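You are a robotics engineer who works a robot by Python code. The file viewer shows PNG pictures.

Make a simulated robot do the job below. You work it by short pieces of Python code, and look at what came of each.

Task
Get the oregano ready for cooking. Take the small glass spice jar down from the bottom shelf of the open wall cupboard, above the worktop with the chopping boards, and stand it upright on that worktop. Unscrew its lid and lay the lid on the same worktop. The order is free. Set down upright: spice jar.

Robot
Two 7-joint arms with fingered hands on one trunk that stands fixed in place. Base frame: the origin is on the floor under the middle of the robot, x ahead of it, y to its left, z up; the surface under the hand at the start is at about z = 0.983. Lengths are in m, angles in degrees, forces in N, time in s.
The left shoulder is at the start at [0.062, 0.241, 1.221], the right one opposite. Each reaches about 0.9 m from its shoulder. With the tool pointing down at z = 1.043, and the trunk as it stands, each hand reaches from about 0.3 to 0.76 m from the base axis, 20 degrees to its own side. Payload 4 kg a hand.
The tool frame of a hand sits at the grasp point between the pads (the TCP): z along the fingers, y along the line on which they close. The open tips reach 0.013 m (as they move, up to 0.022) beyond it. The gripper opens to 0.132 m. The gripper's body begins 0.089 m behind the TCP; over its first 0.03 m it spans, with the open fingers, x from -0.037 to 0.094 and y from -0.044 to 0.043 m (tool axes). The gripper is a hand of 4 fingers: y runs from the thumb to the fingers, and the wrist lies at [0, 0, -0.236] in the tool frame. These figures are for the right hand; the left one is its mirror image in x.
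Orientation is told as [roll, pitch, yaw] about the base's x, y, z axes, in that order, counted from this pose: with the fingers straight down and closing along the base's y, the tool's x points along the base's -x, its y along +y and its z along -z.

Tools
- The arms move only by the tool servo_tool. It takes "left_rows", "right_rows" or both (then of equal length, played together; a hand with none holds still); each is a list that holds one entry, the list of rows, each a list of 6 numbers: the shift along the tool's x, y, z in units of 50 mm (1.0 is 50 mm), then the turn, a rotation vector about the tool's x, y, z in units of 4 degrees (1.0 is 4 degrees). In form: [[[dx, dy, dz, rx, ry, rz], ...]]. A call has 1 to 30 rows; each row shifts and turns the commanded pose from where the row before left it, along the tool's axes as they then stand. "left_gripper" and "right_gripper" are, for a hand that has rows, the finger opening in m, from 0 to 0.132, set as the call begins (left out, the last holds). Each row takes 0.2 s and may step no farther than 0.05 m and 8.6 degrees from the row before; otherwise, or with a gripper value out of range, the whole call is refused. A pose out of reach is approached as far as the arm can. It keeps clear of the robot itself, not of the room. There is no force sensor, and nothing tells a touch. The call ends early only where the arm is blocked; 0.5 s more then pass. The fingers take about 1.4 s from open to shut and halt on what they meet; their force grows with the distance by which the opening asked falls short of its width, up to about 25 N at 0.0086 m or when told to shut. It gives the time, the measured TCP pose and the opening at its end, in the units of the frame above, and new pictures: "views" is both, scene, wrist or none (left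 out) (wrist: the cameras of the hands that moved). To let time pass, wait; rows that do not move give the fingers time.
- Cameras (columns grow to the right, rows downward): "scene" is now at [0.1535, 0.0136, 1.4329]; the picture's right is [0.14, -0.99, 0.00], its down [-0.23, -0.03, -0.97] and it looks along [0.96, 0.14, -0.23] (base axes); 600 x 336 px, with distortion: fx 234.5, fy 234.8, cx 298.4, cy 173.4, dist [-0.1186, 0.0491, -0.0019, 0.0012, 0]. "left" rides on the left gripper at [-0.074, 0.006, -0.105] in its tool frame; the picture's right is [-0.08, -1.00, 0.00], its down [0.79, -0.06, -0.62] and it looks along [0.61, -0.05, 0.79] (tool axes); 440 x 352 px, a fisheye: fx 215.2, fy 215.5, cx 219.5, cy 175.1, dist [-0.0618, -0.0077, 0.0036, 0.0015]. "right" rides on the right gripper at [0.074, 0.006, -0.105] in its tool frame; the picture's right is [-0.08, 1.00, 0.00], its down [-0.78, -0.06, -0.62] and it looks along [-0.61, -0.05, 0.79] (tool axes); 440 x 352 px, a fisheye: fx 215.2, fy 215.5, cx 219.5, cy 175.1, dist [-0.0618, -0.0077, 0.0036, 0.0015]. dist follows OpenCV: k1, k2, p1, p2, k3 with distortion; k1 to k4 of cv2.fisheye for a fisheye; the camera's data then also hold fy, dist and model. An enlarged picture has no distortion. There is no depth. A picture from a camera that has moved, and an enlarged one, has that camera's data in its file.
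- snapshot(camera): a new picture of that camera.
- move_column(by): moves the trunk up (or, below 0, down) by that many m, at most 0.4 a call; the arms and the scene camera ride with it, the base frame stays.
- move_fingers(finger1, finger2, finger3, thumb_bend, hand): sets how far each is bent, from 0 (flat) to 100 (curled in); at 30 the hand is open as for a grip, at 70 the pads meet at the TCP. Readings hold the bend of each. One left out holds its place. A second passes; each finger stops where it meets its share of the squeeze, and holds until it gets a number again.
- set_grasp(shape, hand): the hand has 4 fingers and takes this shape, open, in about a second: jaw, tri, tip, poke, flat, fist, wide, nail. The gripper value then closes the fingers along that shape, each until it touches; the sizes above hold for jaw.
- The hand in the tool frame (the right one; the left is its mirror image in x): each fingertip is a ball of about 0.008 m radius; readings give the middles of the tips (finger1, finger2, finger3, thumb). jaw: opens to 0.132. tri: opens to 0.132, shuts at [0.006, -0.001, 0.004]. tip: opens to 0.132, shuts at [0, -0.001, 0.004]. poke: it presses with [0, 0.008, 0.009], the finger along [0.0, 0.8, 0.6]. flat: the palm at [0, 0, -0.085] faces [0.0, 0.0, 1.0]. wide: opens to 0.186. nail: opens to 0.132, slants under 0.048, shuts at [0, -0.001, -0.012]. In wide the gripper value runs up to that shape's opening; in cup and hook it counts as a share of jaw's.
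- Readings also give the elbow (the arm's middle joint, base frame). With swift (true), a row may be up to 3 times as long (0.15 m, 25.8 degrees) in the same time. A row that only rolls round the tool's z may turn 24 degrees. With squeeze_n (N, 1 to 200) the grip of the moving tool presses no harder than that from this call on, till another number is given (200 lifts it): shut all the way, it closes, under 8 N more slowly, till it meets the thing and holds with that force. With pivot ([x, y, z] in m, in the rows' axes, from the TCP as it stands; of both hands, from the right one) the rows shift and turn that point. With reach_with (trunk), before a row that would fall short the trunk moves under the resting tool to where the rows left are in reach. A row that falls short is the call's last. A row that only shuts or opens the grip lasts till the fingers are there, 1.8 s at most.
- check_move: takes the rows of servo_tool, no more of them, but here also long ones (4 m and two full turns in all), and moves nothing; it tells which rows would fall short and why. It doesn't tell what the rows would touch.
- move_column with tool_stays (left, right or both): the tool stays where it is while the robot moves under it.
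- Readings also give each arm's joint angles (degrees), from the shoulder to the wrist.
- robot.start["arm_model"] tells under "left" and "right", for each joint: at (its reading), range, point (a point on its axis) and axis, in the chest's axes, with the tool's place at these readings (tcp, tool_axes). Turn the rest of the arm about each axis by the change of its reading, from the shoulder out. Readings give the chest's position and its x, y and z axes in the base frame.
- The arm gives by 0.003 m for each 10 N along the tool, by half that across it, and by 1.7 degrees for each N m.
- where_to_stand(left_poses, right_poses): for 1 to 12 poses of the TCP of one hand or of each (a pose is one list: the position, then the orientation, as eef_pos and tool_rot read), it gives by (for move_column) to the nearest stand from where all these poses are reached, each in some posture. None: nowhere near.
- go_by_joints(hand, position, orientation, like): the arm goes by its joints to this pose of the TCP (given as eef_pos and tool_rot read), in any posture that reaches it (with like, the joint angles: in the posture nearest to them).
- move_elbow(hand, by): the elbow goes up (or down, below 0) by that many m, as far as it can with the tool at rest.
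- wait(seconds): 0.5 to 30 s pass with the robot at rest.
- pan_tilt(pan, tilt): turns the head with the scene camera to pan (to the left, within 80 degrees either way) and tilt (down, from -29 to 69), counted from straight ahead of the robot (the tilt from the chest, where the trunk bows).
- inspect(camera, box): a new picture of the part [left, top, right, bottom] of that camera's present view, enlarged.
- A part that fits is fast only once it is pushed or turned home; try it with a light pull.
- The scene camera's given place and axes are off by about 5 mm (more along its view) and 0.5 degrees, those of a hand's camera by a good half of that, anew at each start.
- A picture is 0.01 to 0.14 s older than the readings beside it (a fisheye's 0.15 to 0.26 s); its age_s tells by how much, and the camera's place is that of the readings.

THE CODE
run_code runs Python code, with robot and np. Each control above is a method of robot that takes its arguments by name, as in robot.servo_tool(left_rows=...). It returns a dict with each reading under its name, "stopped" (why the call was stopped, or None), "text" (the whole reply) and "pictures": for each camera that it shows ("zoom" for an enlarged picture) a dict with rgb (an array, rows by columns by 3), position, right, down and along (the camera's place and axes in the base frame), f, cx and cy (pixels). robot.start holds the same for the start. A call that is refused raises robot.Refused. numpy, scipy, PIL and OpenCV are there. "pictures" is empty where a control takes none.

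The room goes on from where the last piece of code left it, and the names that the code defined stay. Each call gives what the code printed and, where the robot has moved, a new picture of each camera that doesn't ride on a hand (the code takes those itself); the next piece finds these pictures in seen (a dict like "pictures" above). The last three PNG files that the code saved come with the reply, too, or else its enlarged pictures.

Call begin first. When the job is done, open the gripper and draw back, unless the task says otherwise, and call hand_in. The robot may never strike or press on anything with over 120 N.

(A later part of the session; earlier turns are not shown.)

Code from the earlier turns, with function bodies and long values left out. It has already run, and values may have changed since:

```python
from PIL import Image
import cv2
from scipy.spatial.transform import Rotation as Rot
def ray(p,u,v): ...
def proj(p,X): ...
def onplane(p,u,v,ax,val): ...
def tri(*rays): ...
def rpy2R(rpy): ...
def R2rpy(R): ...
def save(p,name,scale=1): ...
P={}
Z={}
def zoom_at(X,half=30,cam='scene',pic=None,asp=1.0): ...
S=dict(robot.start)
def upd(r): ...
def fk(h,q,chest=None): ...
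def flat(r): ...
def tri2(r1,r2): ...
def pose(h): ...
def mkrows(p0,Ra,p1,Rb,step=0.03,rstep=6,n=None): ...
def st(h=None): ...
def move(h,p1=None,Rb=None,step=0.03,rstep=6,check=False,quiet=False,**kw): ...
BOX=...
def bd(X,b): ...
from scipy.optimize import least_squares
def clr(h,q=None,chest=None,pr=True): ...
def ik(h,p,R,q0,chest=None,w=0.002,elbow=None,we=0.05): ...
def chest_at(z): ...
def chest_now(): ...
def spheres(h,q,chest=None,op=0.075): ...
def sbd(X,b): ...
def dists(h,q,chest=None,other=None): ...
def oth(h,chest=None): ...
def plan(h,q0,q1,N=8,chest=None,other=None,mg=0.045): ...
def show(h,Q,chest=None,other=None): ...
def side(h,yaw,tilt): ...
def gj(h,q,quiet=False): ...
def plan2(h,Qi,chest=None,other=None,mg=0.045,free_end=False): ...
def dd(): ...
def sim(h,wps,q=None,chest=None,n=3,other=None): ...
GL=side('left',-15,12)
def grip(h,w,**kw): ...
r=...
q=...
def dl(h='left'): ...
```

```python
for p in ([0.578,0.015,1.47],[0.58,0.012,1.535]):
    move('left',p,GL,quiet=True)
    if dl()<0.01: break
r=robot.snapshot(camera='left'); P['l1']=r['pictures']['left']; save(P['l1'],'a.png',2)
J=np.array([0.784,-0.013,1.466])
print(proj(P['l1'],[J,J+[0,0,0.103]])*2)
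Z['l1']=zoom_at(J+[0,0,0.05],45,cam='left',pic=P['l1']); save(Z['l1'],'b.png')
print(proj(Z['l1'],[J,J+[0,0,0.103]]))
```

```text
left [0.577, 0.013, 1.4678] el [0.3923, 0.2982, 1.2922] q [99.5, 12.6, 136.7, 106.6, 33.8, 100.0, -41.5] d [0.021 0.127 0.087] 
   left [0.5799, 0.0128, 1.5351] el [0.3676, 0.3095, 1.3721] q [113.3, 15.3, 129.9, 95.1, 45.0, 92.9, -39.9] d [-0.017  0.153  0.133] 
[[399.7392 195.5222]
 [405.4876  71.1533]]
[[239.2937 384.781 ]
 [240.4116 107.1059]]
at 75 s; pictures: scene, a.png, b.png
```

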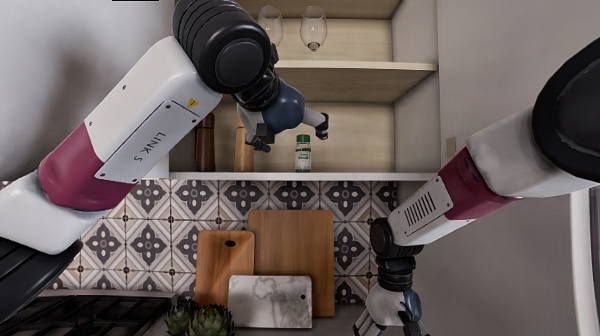

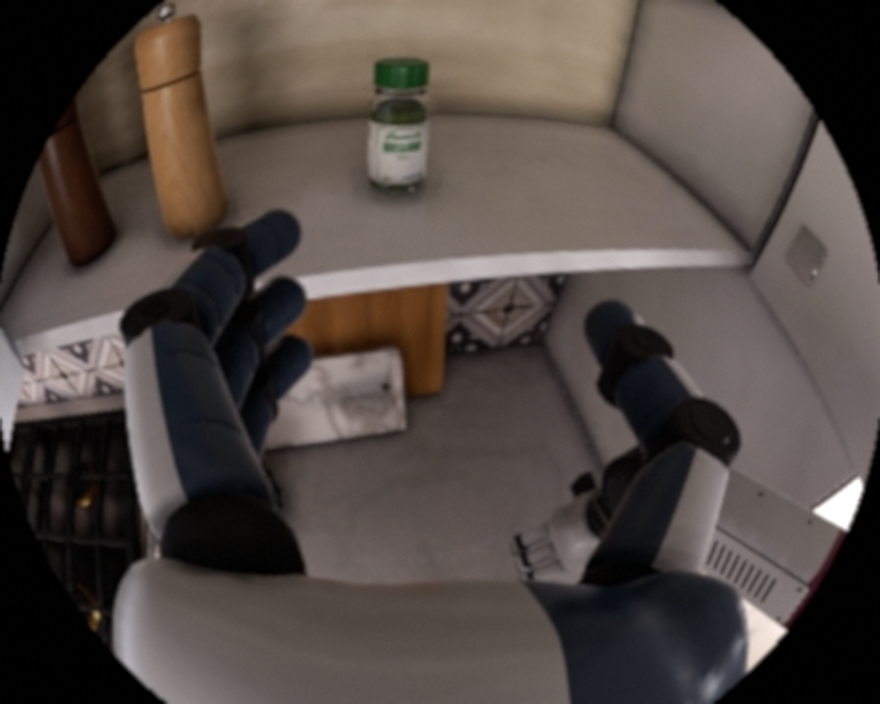

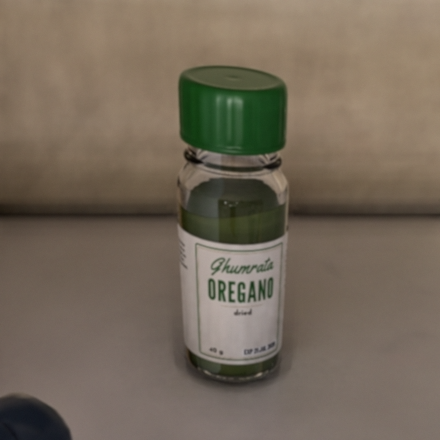

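```python
upd(robot.move_elbow(hand='left',by=-0.06)); dl()
print('dried',tri(ray(Z['c'],303,200),ray(Z['d'],300.5,228),ray(Z['e'],328,237),ray(P['z0'],291,218),ray(Z['l1'],243,312)))
print('captop',tri(ray(Z['c'],302,69),ray(Z['l1'],233,78)))
print('cap mid',tri(ray(Z['c'],302,86),ray(Z['l1'],233,110)))
print(Z['l1']['position'])
print('shelf edge',[onplane(P['l1'],u/2,v/2,2,1.466) for u,v in [(320,272),(500,251),(700,250)]])
print('mill',onplane(P['l1'],195/2,222/2,2,1.466))
```

```text
left [0.5775, 0.0131, 1.5364] el [0.3931, 0.254, 1.3247] q [104.1, 5.2, 145.2, 95.0, 31.1, 101.9, -51.5] d [0.041 0.153 0.133] 
dried (array([ 0.7798, -0.0137,  1.5002]), [0.0015042302945196405, 0.0028516531611319593, 0.0017299488414191733, 0.0009499581908005951, 0.00078295476503579])
captop (array([ 0.8036, -0.0138,  1.573 ]), [0.0002978061873372951, 0.00029780618733723314])
cap mid (array([ 0.8045, -0.0139,  1.5635]), [0.0003817895544715963, 0.0003817895544716874])
[0.4967 0.043  1.6312]
shelf edge [array([0.7012, 0.0515, 1.466 ]), array([ 0.703, -0.065,  1.466]), array([ 0.6971, -0.2622,  1.466 ])]
mill [0.7922 0.1535 1.466 ]
at 77 s; pictures: scene
```

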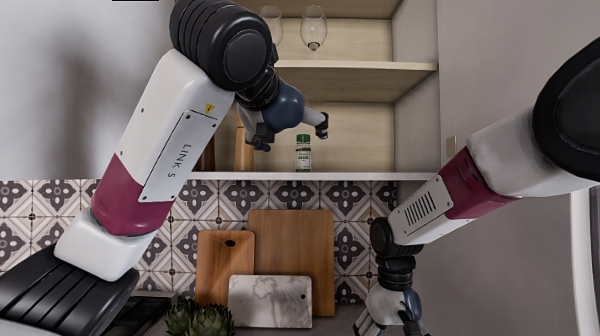

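```python
BOX['shelf']=([0.68,-0.36,1.447],[1.0,0.33,1.467])
for p in ([0.63,0.014,1.535],[0.69,0.016,1.53]):
    move('left',p,GL,quiet=True)
    d=dl()
    if S['stopped']: break
    if clr('left')<0.04: upd(robot.move_elbow(hand='left',by=-0.03)); dl()
upd(robot.wait(seconds=0.5))
r=robot.snapshot(camera='left'); P['l2']=r['pictures']['left']; save(P['l2'],'a.png',2)
J=np.array([0.803,-0.0138,1.466])
Z['l2']=zoom_at(J+[0,0,0.055],62,cam='left',pic=P['l2']); save(Z['l2'],'b.png')
print(proj(Z['l2'],[J,J+[0,0,0.107]]))
```

```text
left [0.6305, 0.011, 1.5348] el [0.3843, 0.2766, 1.3448] q [108.5, 9.7, 135.8, 85.7, 37.4, 89.9, -49.4] d [0.017 0.157 0.15 ] 
  clr left [(0.017, 'fore0', 'Ldoor'), (0.024, 'elbow', 'Ldoor'), (0.034, 'fore', 'Ldoor')]
   left [0.6301, 0.0124, 1.5358] el [0.394, 0.2427, 1.3179] q [103.2, 2.9, 146.5, 85.6, 27.4, 94.9, -57.1] d [0.042 0.153 0.151] 
   left [0.6887, 0.0173, 1.5282] el [0.3838, 0.27, 1.3359] q [106.7, 8.2, 135.5, 75.6, 35.4, 81.1, -54.5] d [0.026 0.157 0.173] 
  clr left [(0.026, 'fore0', 'Ldoor'), (0.033, 'elbow', 'Ldoor'), (0.039, 'fore', 'Ldoor')]
   left [0.6902, 0.0166, 1.527] el [0.3922, 0.24, 1.3101] q [102.3, 2.9, 145.3, 75.6, 27.2, 84.9, -60.8] d [0.027 0.154 0.173] 
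[[208.8486 385.0919]
 [231.8754 106.9669]]
at 81 s; pictures: scene, a.png, b.png
```

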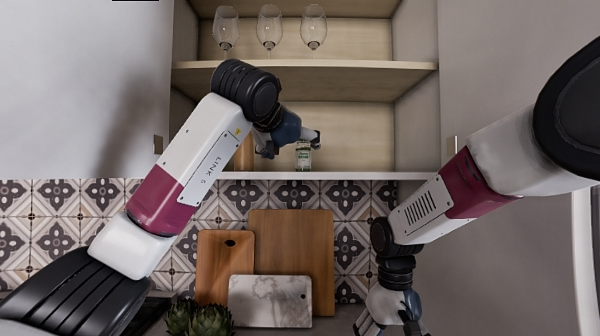

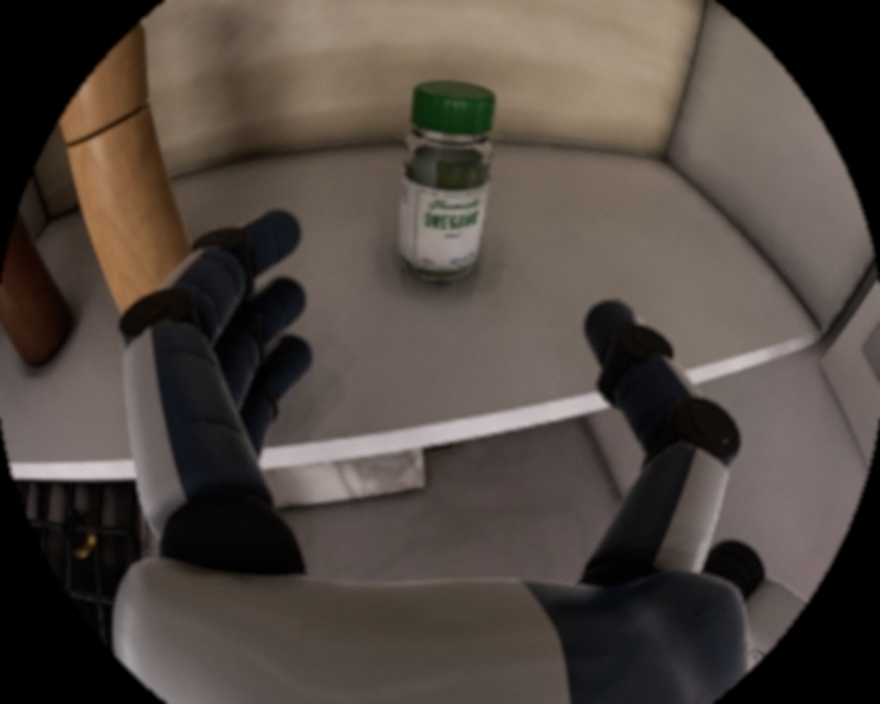

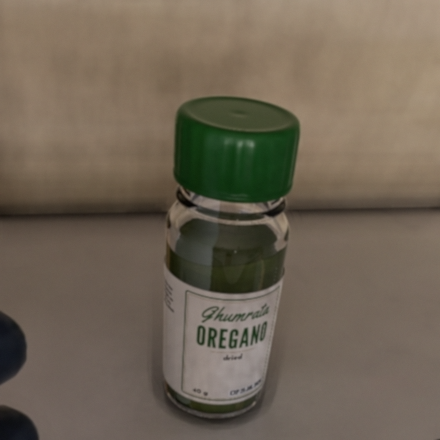

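```python
print('captop',tri(ray(Z['l1'],233,78),ray(Z['l2'],240,113)),tri(ray(Z['c'],302,69),ray(Z['l1'],233,78),ray(Z['l2'],240,113)))
print('dried',tri(ray(Z['l1'],243,312),ray(Z['l2'],233,357)),tri(ray(Z['c'],303,200),ray(Z['l1'],243,312),ray(Z['l2'],233,357)))
from PIL import ImageDraw
def circ(p,c,r,n=48):
    a=np.linspace(0,2*np.pi,n); return proj(p,np.array(c)+r*np.stack([np.cos(a),np.sin(a),0*a],1))
def overlay(p,name,circs,scale=2):
    im=Image.fromarray(p['rgb']).resize((p['rgb'].shape[1]*scale,p['rgb'].shape[0]*scale),Image.LANCZOS);d=ImageDraw.Draw(im)
    for c,r in circs: d.line([tuple((x+0.5)*scale) for x in circ(p,c,r)],fill=(255,0,0),width=1)
    im.save(name)
def jarc(J): 
    J=np.array(J); return [(J+[0,0,0.003],0.0215),(J+[0,0,0.074],0.0225),(J+[0,0,0.088],0.0198),(J+[0,0,0.106],0.0195)]
overlay(Z['l2'],'a.png',jarc(J)); overlay(Z['c'],'b.png',jarc(J))
print('shelf edge',tri(ray(P['l1'],750/2,250/2),ray(P['l2'],817/2,330/2)),[onplane(P['l2'],u/2,v/2,2,1.466) for u,v in [(320,441),(500,414),(700,368)]])
```

```text
captop (array([ 0.7816, -0.01  ,  1.5772]), [9.49225918435107e-05, 9.492259184344949e-05]) (array([ 0.799 , -0.014 ,  1.5729]), [0.0009319541376499391, 0.0012648363688744031, 0.0013238524460479435])
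dried (array([ 0.7654, -0.0107,  1.5076]), [2.999273570552921e-05, 2.9992735705559015e-05]) (array([ 0.7784, -0.0139,  1.4996]), [0.0011217139519400432, 0.0019319807870597097, 0.0015625925575687388])
shelf edge (array([ 0.6925, -0.3439,  1.4686]), [0.003068767971874264, 0.0030687679718739095]) [array([0.6932, 0.062 , 1.466 ]), array([ 0.6916, -0.016 ,  1.466 ]), array([ 0.6909, -0.1454,  1.466 ])]
at 81 s; pictures: a.png, b.png
```

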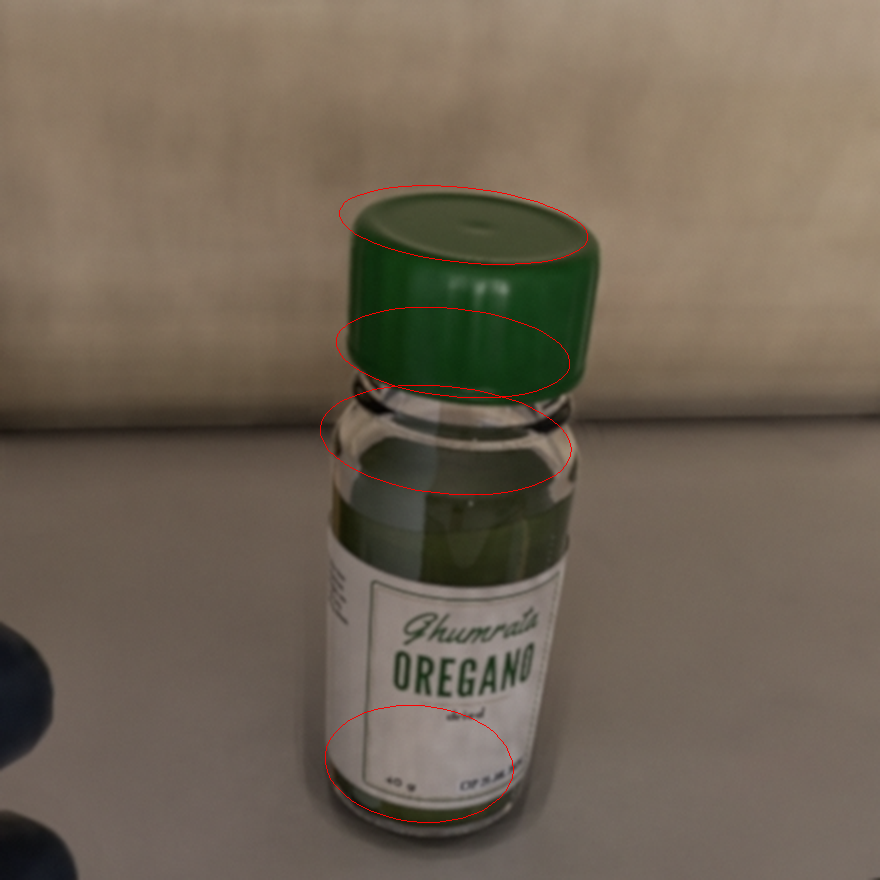

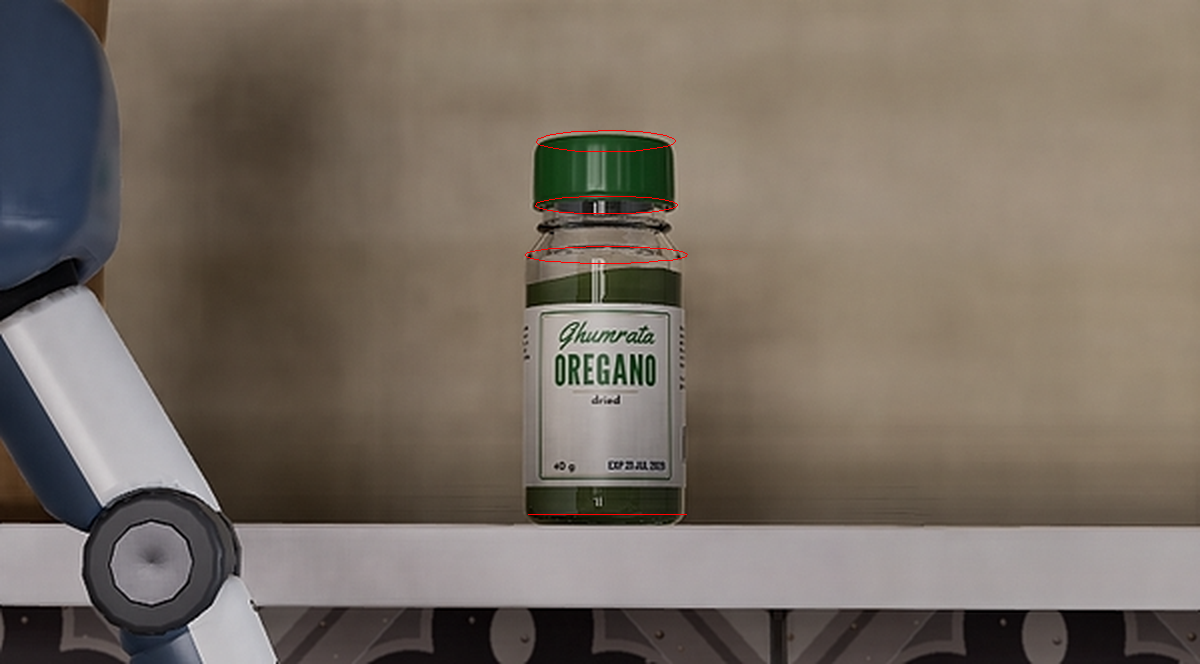

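```python
move('left',[0.755,-0.003,1.514],GL,step=0.02,quiet=True); dl(); clr('left')
upd(robot.wait(seconds=0.5)); st('left')
r=robot.snapshot(camera='left'); P['l3']=r['pictures']['left']; save(P['l3'],'a.png',2)
Z['l3']=zoom_at(J+[0,0,0.065],90,cam='left',pic=P['l3']); overlay(Z['l3'],'b.png',jarc(J))
p,R=pose('left'); tips=p+np.array(S['left_fingertips'])@R.T; print(tips, proj(P['l3'],tips)*2)
```

```text
left [0.7567, -0.0039, 1.5139] el [0.3837, 0.2406, 1.3493] q [109.3, 3.3, 129.9, 57.8, 37.1, 67.8, -57.5] d [0.013 0.144 0.185] 
  clr left [(0.028, 'hand', 'shelf'), (0.035, 'elbow', 'Ldoor'), (0.046, 'fore0', 'Ldoor')]
left pos [0.7558, -0.003, 1.5152] rot [-0.1, -78.0, -15.0] open 0.0855 elbow [0.3837, 0.2406, 1.3493] q [109.3, 3.4, 129.9, 57.9, 37.0, 67.8, -57.5]
[[ 0.7786  0.0461  1.5362]
 [ 0.7751  0.0472  1.5141]
 [ 0.7687  0.0472  1.4911]
 [ 0.7454 -0.0562  1.5142]] [[263.0383 243.6866]
 [271.8852 304.9717]
 [285.1189 364.1938]
 [599.1139 329.8121]]
at 83 s; pictures: scene, a.png, b.png
```

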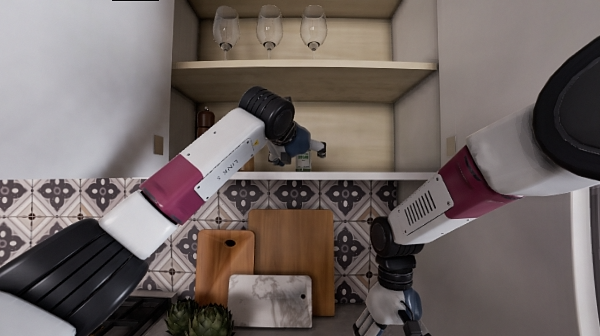

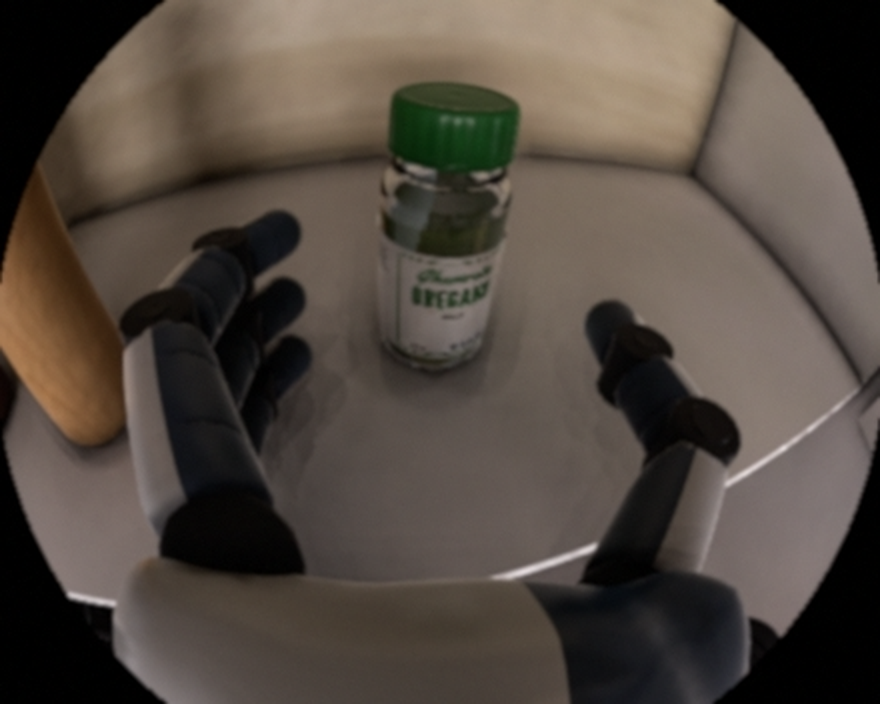

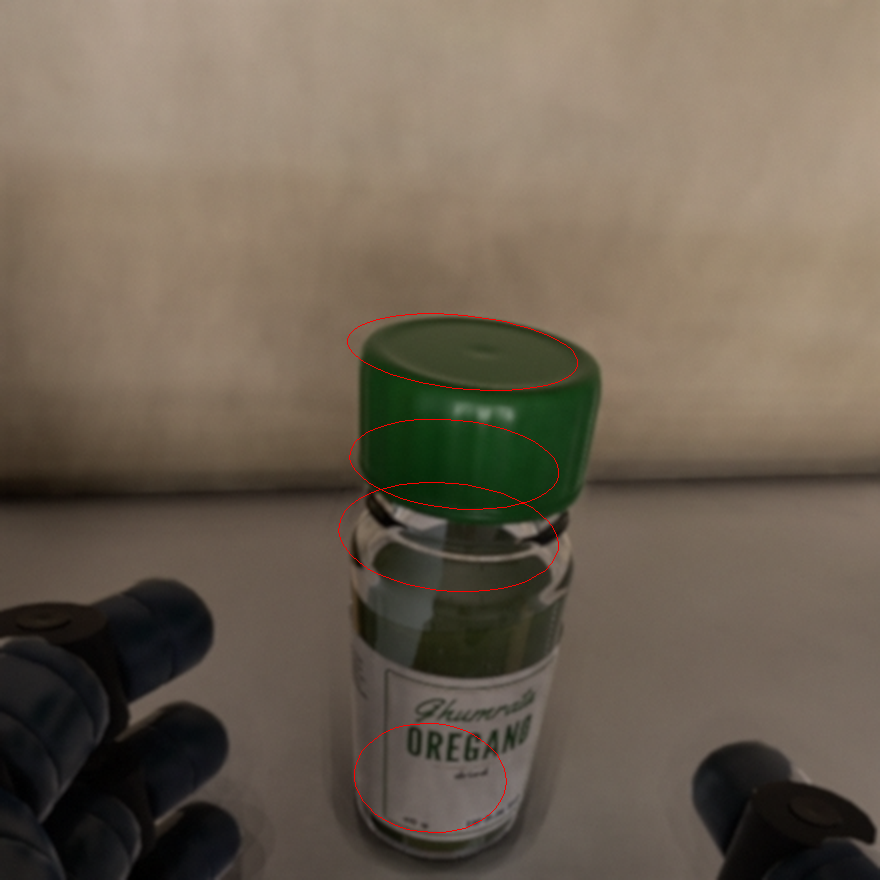

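```python
def adj(p,x):
    # x: shift (right,down,along) and small rotation in the camera's own axes
    C=np.stack([p['right'],p['down'],p['along']],1); q=dict(p)
    q['position']=np.array(p['position'])+C@x[:3]; C2=C@Rot.from_rotvec(np.radians(x[3:])).as_matrix()
    q['right'],q['down'],q['along']=C2.T; return q
tipsL=tips.copy()
obs_top=[('h',Z['l1'],233,78),('h',Z['l2'],240,113),('h',Z['l3'],241.5,174.5)]
obs_dr=[('h',Z['l1'],243,312),('h',Z['l2'],233,357),('h',Z['l3'],235.5,387),('s',Z['c'],303,200),('s',Z['d'],300.5,228),('s',Z['e'],328,237),('s',P['z0'],291,218)]
obs_tip=[(0,81.5,315),(1,92,373),(3,372.5,396)]
def res(x):
    ch,cs,T,Dr=x[:6],x[6:12],x[12:15],x[15:18]; e=[ch[:3]/0.003,ch[3:]/0.3,cs[:3]/0.005,cs[3:]/0.5]
    def ang(p,X,u,v,s): return (proj(p,X)[0]-[u,v])/p['f']/np.radians(s)
    for k,p,u,v in obs_top: e.append(ang(adj(p,ch),T,u,v,0.2))
    for k,p,u,v in obs_dr: e.append(ang(adj(p,ch if k=='h' else cs),Dr,u,v,0.2))
    e.append(ang(adj(Z['c'],cs),T,302,70.5,0.2))
    for i,u,v in obs_tip: e.append(ang(adj(Z['l3'],ch),tipsL[i],u,v,0.4))
    e.append([(T[0]-Dr[0]-0.022)/0.001,(T[1]-Dr[1])/0.001])
    return np.concatenate(e)
s=least_squares(res,np.r_[np.zeros(12),0.8,-0.014,1.572,0.778,-0.014,1.5],x_scale=np.r_[[.003]*3,[.3]*3,[.003]*3,[.3]*3,[.003]*6])
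print(s.x[:6],s.x[6:12],s.x[12:15],s.x[15:],s.cost); print(np.round(s.fun,1))
print(np.sqrt(np.diag(np.linalg.inv(s.jac.T@s.jac))))
CH,CS=s.x[:6],s.x[6:12]
J=s.x[12:15]-[0,0,0.105]
overlay(adj(Z['l3'],CH),'b.png',jarc(J))
```

```text
[-0.005   0.0007  0.0015 -0.007   0.2602  0.0402] [-0.0025 -0.0039 -0.0002  0.2001 -0.2754 -0.2435] [ 0.7887 -0.0081  1.5741] [ 0.767  -0.0077  1.5051] 5.360841187770154
[-1.7  0.2  0.5 -0.   0.9  0.1 -0.5 -0.8 -0.   0.4 -0.6 -0.5  0.5  0.1  0.4 -1.  -0.7  0.5  0.2  0.4  0.7  0.4 -0.3 -0.2 -0.1 -0.4  0.  -0.1 -0.1 -0.2 -0.1
 -0.2  0.1  0.8 -0.3  0.7 -0.1 -0.1 -0.1 -0.7 -0.3 -0.4]
[0.0007 0.0007 0.0012 0.1814 0.2209 0.2161 0.0029 0.0031 0.0013 0.2915 0.2129 0.1328 0.0023 0.0009 0.0011 0.0021 0.0009 0.0018]
at 83 s; pictures: b.png
```

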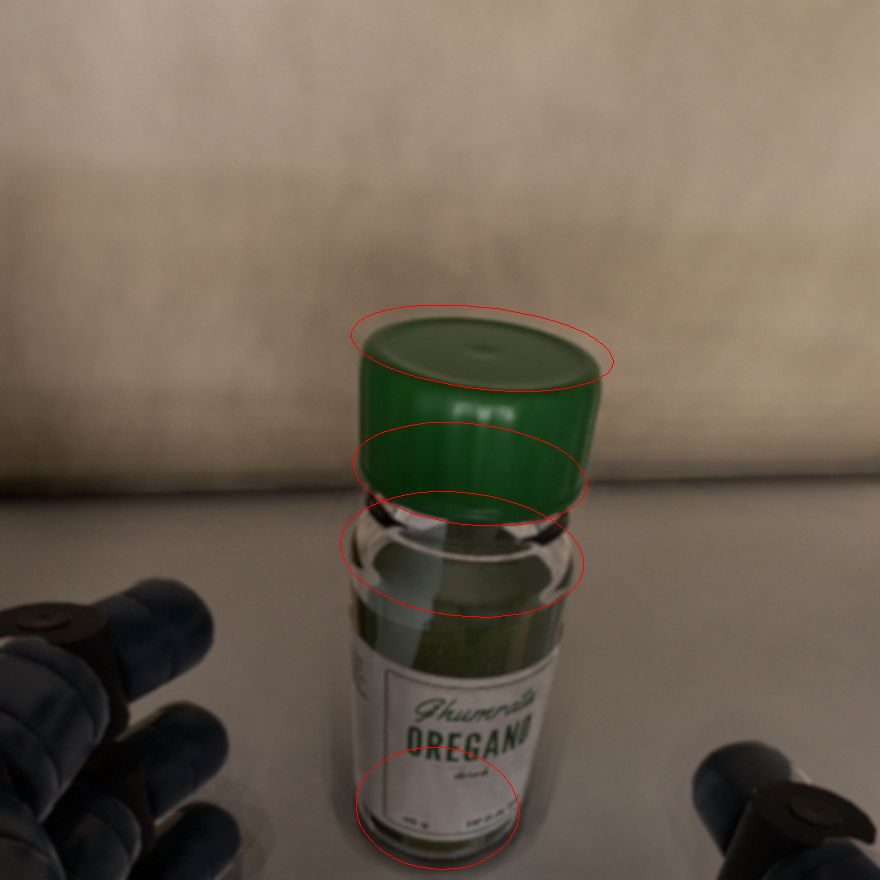

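```python
J=np.array([0.790,-0.0087,1.471])
GL=side('left',-15,8)
tgt=J+[0,0,0.043]-0.002*np.array([np.cos(np.radians(15)),-np.sin(np.radians(15)),0])
move('left',tgt,GL,step=0.012,quiet=True); dl(); clr('left')
upd(robot.wait(seconds=0.5)); st('left'); print(tgt)
r=robot.snapshot(camera='left'); P['l4']=r['pictures']['left']
overlay(adj(P['l4'],CH),'a.png',jarc(J))
r=robot.snapshot(camera='scene'); save(zoom_at(J+[0,0,0.05],35,pic=r['pictures']['scene'],asp=1.6),'b.png')
```

```text
left [0.789, -0.0081, 1.512] el [0.3808, 0.2283, 1.352] q [111.5, 2.4, 123.7, 50.5, 38.8, 57.4, -56.3] d [0.012 0.139 0.183] 
  clr left [(0.017, 'hand', 'shelf'), (0.037, 'elbow', 'Ldoor'), (0.051, 'fore0', 'Ldoor')]
left pos [0.7886, -0.008, 1.5121] rot [0.2, -82.0, -15.0] open 0.0855 elbow [0.3808, 0.2283, 1.352] q [111.4, 2.4, 123.7, 50.5, 38.7, 57.4, -56.2]
[ 0.7881 -0.0082  1.514 ]
at 85 s; pictures: scene, a.png, b.png
```

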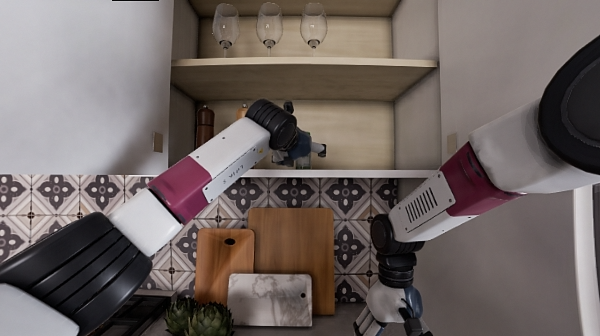

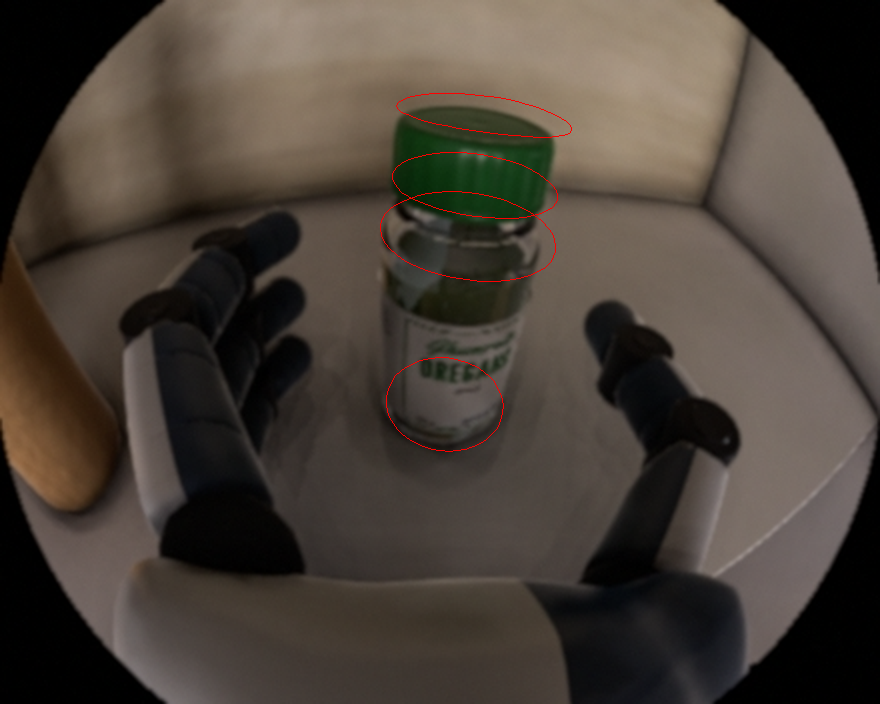

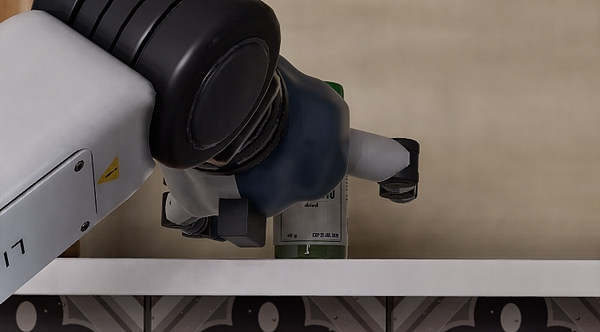

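```python
move('left',[0.7905,-0.0078,1.5135],GL,quiet=True); dd()
grip('left',0.056)
r=grip('left',0.0,squeeze_n=7)
upd(robot.wait(seconds=0.6)); st('left'); print(S['left_fingertips'])
r=robot.snapshot(camera='left'); P['l5']=r['pictures']['left']
overlay(adj(P['l5'],CH),'a.png',jarc(J))
r=robot.snapshot(camera='scene'); save(zoom_at(J+[0,0,0.05],35,pic=r['pictures']['scene'],asp=1.6),'b.png')
```

```text
chest [0.0423, -0.0009, 1.2248] 2.6 travel [-0.236, 0.115]
   left [0.7885, -0.0075, 1.5143] el [0.3785, 0.2301, 1.3535] q [111.9, 1.9, 123.8, 49.1, 39.1, 56.9, -56.8] d [0.014 0.138 0.185]
   right [0.5497, -0.1669, 1.1194] el [0.2716, -0.2225, 1.4975] q [150.1, -2.4, 9.3, 89.7, -3.2, -57.9, -79.3] d [0.028 0.089 0.185]
left open 0.0549 bend [53.0, 53.0, 53.0, 53.0] tips [[-0.0235, 0.0348, 0.0049], [0.0009, 0.035, 0.0051], [0.0234, 0.0355, 0.0062], [-0.0006, -0.0379, 0.0029]]
left open 0.0383 bend [59.0, 59.0, 59.0, 58.0] tips [[-0.0227, 0.0264, 0.0047], [0.0, 0.0253, 0.0052], [0.0227, 0.0266, 0.0049], [0.0005, -0.0295, 0.0027]]
left pos [0.7896, -0.0084, 1.5148] rot [0.0, -82.1, -14.8] open 0.0381 elbow [0.3785, 0.2301, 1.3535] q [111.9, 1.8, 123.7, 49.0, 39.1, 56.8, -56.9]
[[-0.0227, 0.0264, 0.0047], [0.0, 0.0253, 0.0052], [0.0227, 0.0266, 0.0049], [0.0005, -0.0295, 0.0027]]
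at 89 s; pictures: scene, a.png, b.png
```

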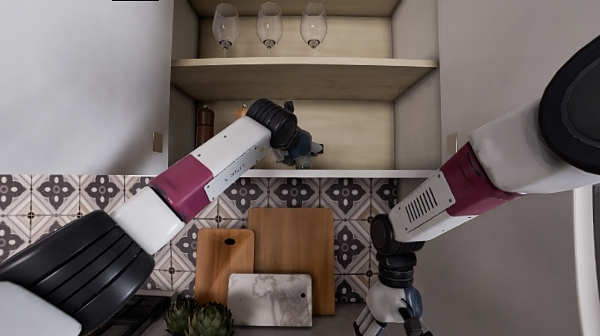

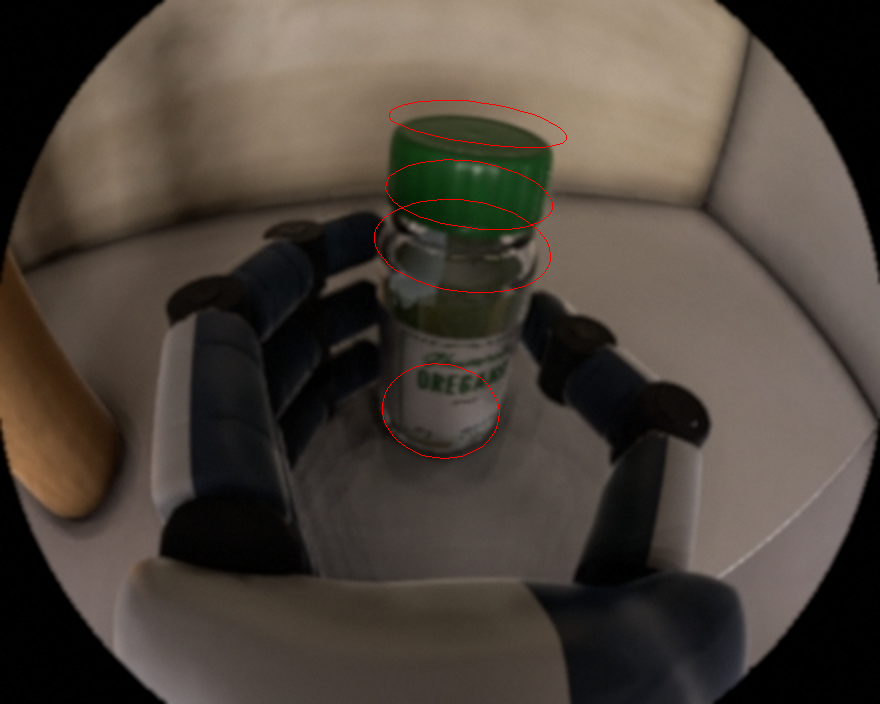

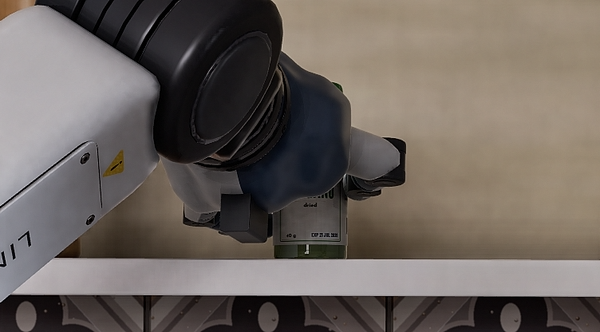

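```python
Zg=zoom_at(J+[0,0,0.065],95,cam='left',pic=P['l5']); save(Zg,'a.png',1.5); Z['g0']=Zg
grip('left',0.0,squeeze_n=15)
p,R=pose('left'); GRIPZ=p[2]-J[2]; print('grip height',GRIPZ)
move('left',p+[0,0,0.022],GL,step=0.008,quiet=True); dl()
upd(robot.wait(seconds=0.5)); print(S['left_opening'],S['left_fingertips'])
r=robot.snapshot(camera='left'); P['l6']=r['pictures']['left']
Z['g1']=zoom_at(J+[0,0,0.065],95,cam='left',pic=P['l5']); save(Z['g1'],'b.png',1.5)
r=robot.snapshot(camera='scene'); save(zoom_at(J+[0,0,0.05],35,pic=r['pictures']['scene'],asp=1.6),'c.png')
```

```text
left open 0.0372 bend [59.0, 59.0, 59.0, 58.0] tips [[-0.0227, 0.0264, 0.0047], [0.0, 0.0253, 0.0052], [0.0227, 0.0266, 0.0049], [0.0006, -0.0276, 0.003]]
grip height 0.04369999999999985
   left [0.7898, -0.0079, 1.5361] el [0.3708, 0.212, 1.3713] q [115.3, -0.6, 124.6, 42.1, 42.3, 55.4, -61.1] d [0.035 0.128 0.2  ] 
0.0353 [[-0.0225, 0.0207, 0.0046], [0.0, 0.0253, 0.0052], [0.0227, 0.0266, 0.0049], [0.0002, -0.0259, 0.0029]]
at 91 s; pictures: scene, a.png, b.png, c.png
```

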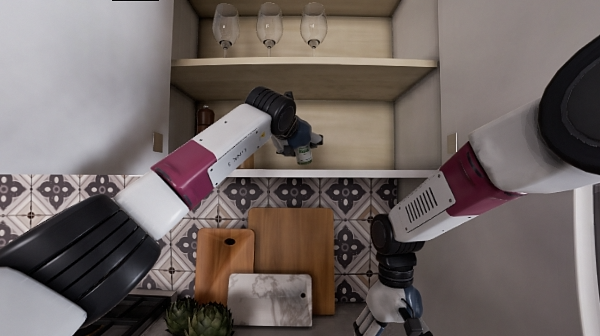

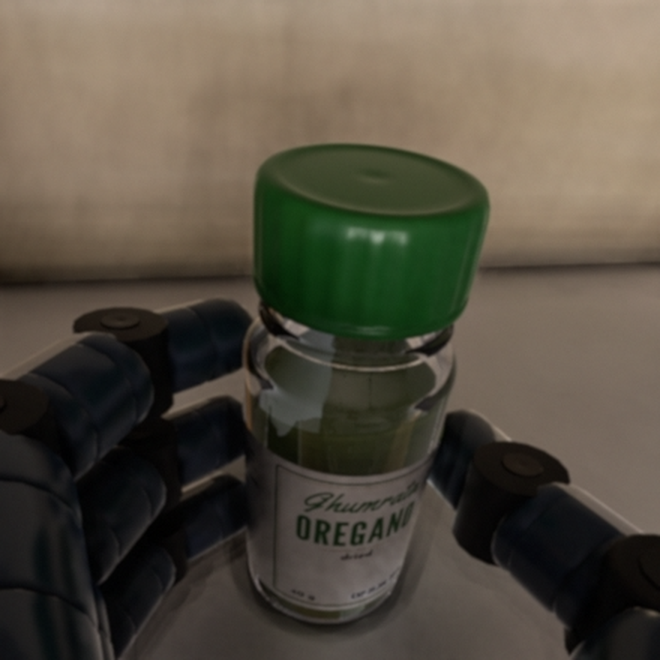

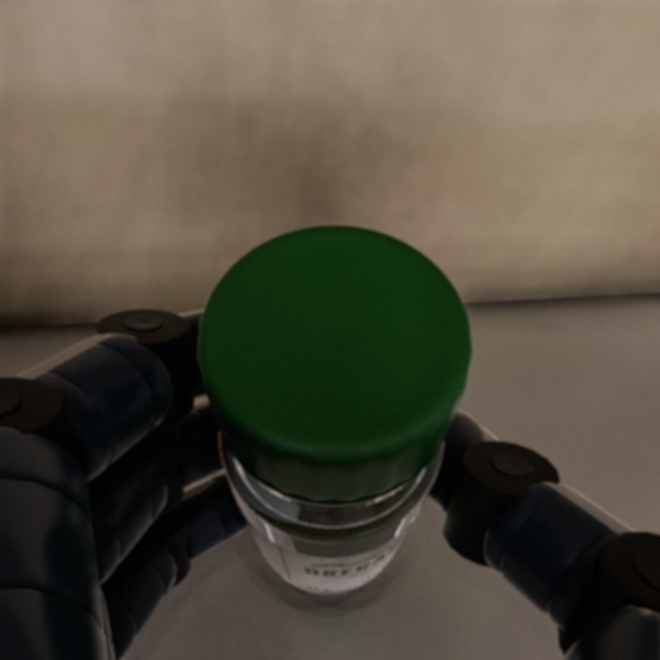

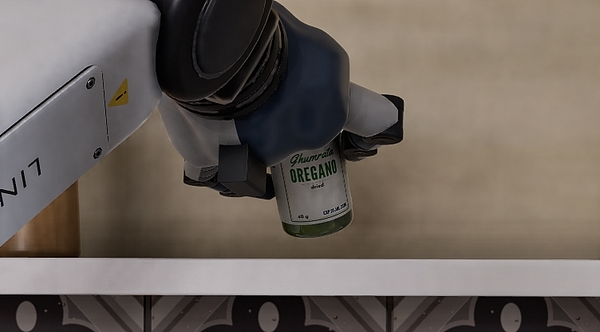

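```python
grip('left',0.0,squeeze_n=9)
def lookjar(tag):
    Z[tag]=zoom_at(J+[0,0,0.065],95,cam='left',pic=P['l5'])
    return Z[tag]
def green(p):
    im=p['rgb'].astype(int); m=((im[...,1]>im[...,0]*1.6+5)&(im[...,1]>im[...,2]*1.5)).astype(np.uint8)
    m=cv2.morphologyEx(m,cv2.MORPH_OPEN,np.ones((3,3),np.uint8)); m=cv2.morphologyEx(m,cv2.MORPH_CLOSE,np.ones((7,7),np.uint8))
    cs,_=cv2.findContours(m,cv2.RETR_EXTERNAL,cv2.CHAIN_APPROX_NONE)
    c=max(cs,key=cv2.contourArea); return c
for t in ['g0','g1']: print(t,cv2.boundingRect(green(Z[t])))
lookjar('g2'); print(cv2.boundingRect(green(Z['g2'])))
upd(robot.wait(seconds=1.0)); lookjar('g3'); print(cv2.boundingRect(green(Z['g3'])),S['left_fingertips'])
save(Z['g3'],'a.png',2)
r=robot.snapshot(camera='scene'); Z['sg']=zoom_at(J+[0,0,0.05],30,pic=r['pictures']['scene'],asp=1.6); save(Z['sg'],'b.png',2)
```

```text
left open 0.0349 bend [63.0, 59.0, 59.0, 59.0] tips [[-0.0225, 0.0207, 0.0046], [0.0, 0.0253, 0.0052], [0.0227, 0.0266, 0.0049], [-0.0006, -0.0265, 0.0026]]
g0 (174, 123, 147, 104)
g1 (133, 152, 180, 161)
(136, 148, 178, 163)
(139, 151, 179, 161) [[-0.0225, 0.0207, 0.0046], [0.0, 0.0253, 0.0052], [0.0227, 0.0266, 0.0049], [-0.0006, -0.0265, 0.0026]]
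at 93 s; pictures: scene, a.png, b.png
```

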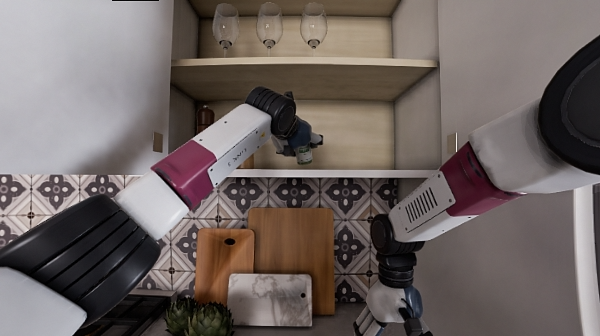

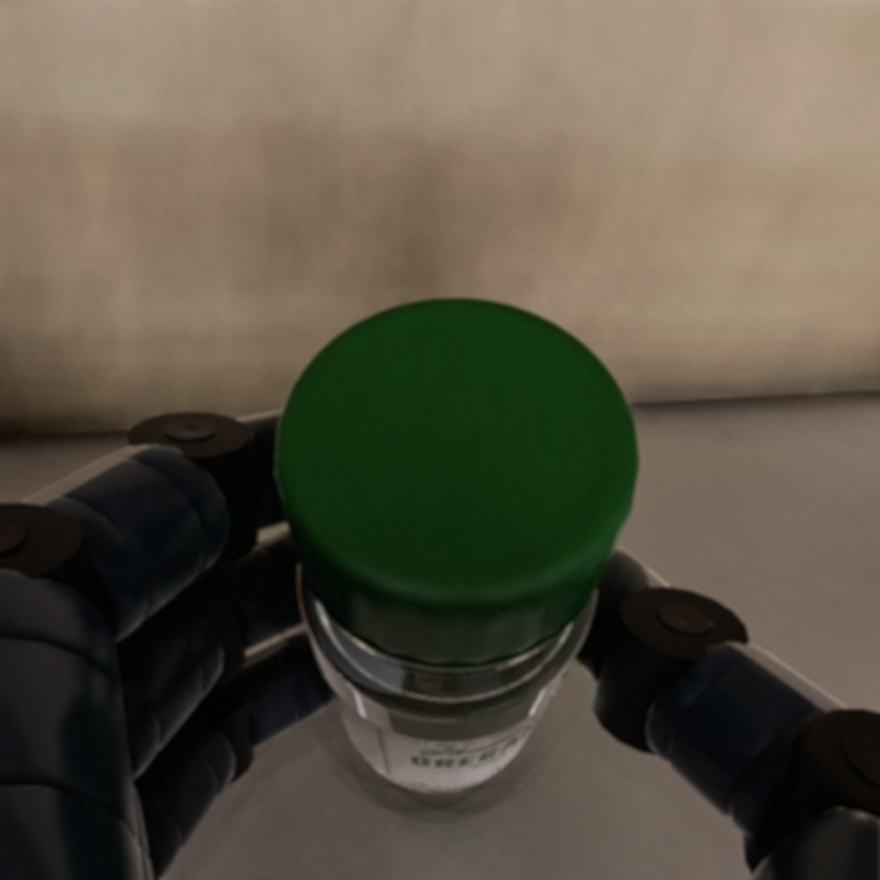

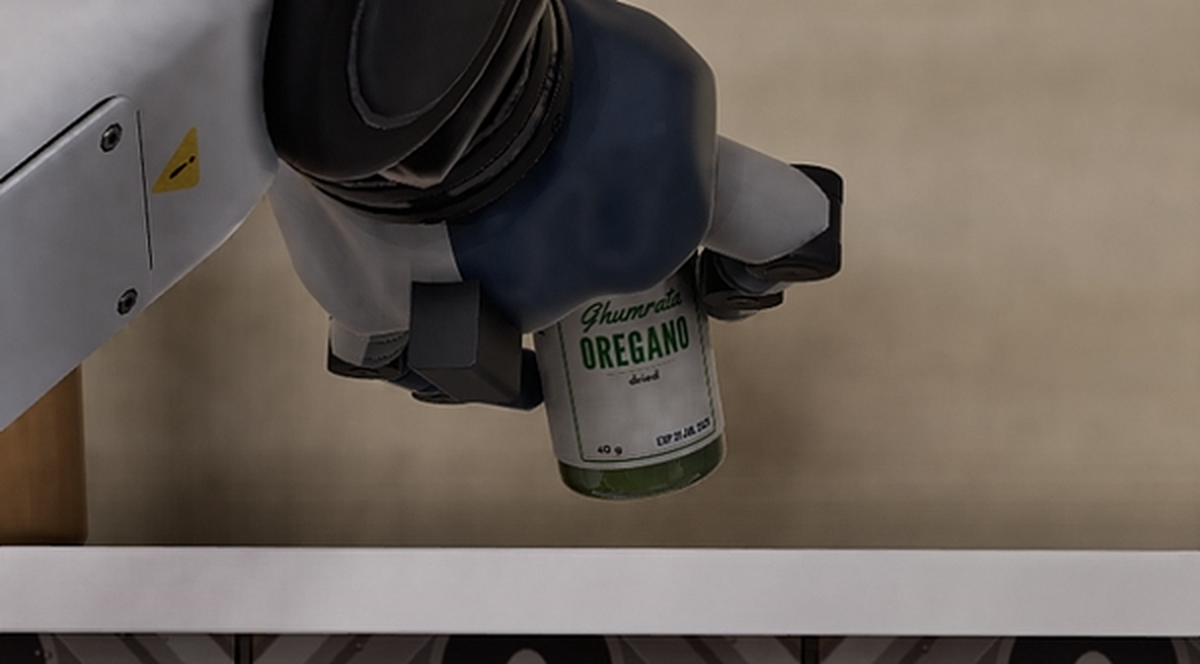

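```python
def ring(c,a,r,n=36):
    u=np.cross(a,[0.3,1,0.1]);u/=np.linalg.norm(u);v=np.cross(a,u);t=np.linspace(0,2*np.pi,n)
    return c+r*(np.outer(np.cos(t),u)+np.outer(np.sin(t),v))
RC,RB,HJ=0.019,0.0212,0.102
def caphull(p,B,a):
    X=np.vstack([ring(B+a*h,a,r) for h,r in [(HJ,RC-0.002),(HJ-0.002,RC),(HJ-0.0175,RC)]])
    return cv2.convexHull(proj(p,X).astype(np.float32))
def ov3(p,name,B,a,scale=2):
    im=Image.fromarray(p['rgb']).resize((p['rgb'].shape[1]*scale,p['rgb'].shape[0]*scale),Image.LANCZOS);d=ImageDraw.Draw(im)
    for h,r in [(0,RB-0.003),(0.003,RB),(0.071,RB),(HJ-0.0175,RC),(HJ,RC-0.002)]:
        d.line([tuple((x+0.5)*scale) for x in proj(p,ring(B+a*h,a,r))],fill=(255,0,0),width=1)
    im.save(name)
def ax(t): 
    a=np.array([t[0],t[1],1.0]); return a/np.linalg.norm(a)
p,R=pose('left'); tipsW=p+np.array(S['left_fingertips'])@R.T
g=adj(Z['g3'],CH); sg=adj(Z['sg'],CS)
cap_pts=np.array([(458,298),(350,337),(277,455),(290,530),(320,600),(460,665),(590,600),(625,520),(638,455),(570,340)])/2
body_pts=np.array([(535,340),(548,410),(559,465),(585,494),(640,499),(700,480),(726,445),(716,370),(706,300)])/2
def f(x):
    B=x[:3];a=ax(x[3:]); H=caphull(g,B,a)
    e=[cv2.pointPolygonTest(H,(float(u),float(v)),True)/1.5 for u,v in cap_pts]
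    X=np.vstack([ring(B+a*h,a,r) for h,r in [(0,RB-0.003),(0.003,RB),(0.071,RB)]]); H2=cv2.convexHull(proj(sg,X).astype(np.float32))
    e+=[cv2.pointPolygonTest(H2,(float(u),float(v)),True)/3 for u,v in body_pts]
    return np.array(e)
s=least_squares(f,[0.81,-0.012,1.495,-0.45,0.15],diff_step=None,x_scale=[.001]*3+[.02]*2,jac=lambda x:np.stack([(f(x+d)-f(x-d))/(2*d.sum()) for d in np.diag([3e-4]*3+[5e-3]*2)],1))
B,a=s.x[:3],ax(s.x[3:]); print(B,a,np.degrees(np.arccos(a[2])),np.round(s.fun,1))
print('in tool',R.T@(B-p),R.T@a)
for t in tipsW: d=t-B; print('tip h',d@a,'rad',np.linalg.norm(d-(d@a)*a),R.T@(d-(d@a)*a))
ov3(g,'a.png',B,a); ov3(sg,'b.png',B,a)
upd(robot.wait(seconds=2.0)); lookjar('g4'); print(cv2.boundingRect(green(Z['g4'])),S['left_fingertips'])
```

```text
[ 0.8059 -0.0139  1.4941] [-0.3968  0.1779  0.9005] 25.77419575467257 [-1.7  1.3  0.8 -0.5 -0.5  0.5 -1.3  0.7  0.6  0.5 -0.4 -0.5 -0.4  0.3  0.4  0.5  0.1 -0.2 -0.5]
in tool [ 0.0392 -0.0016  0.0227] [-0.8339  0.0661 -0.548 ]
tip h 0.06280053654040849 rad 0.026124495179792893 [-0.0093  0.0181  0.0164]
tip h 0.04401423102472653 rad 0.024993658963020346 [-0.0025  0.024   0.0067]
tip h 0.025336065665252653 rad 0.027180640904649566 [ 0.0046  0.0265 -0.0039]
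tip h 0.042512853012004616 rad 0.028259717711536955 [-0.0043 -0.0277  0.0032]
(139, 151, 179, 161) [[-0.0225, 0.0207, 0.0046], [0.0, 0.0253, 0.0052], [0.0227, 0.0266, 0.0049], [-0.0006, -0.0265, 0.0026]]
at 95 s; pictures: scene, a.png, b.png
```

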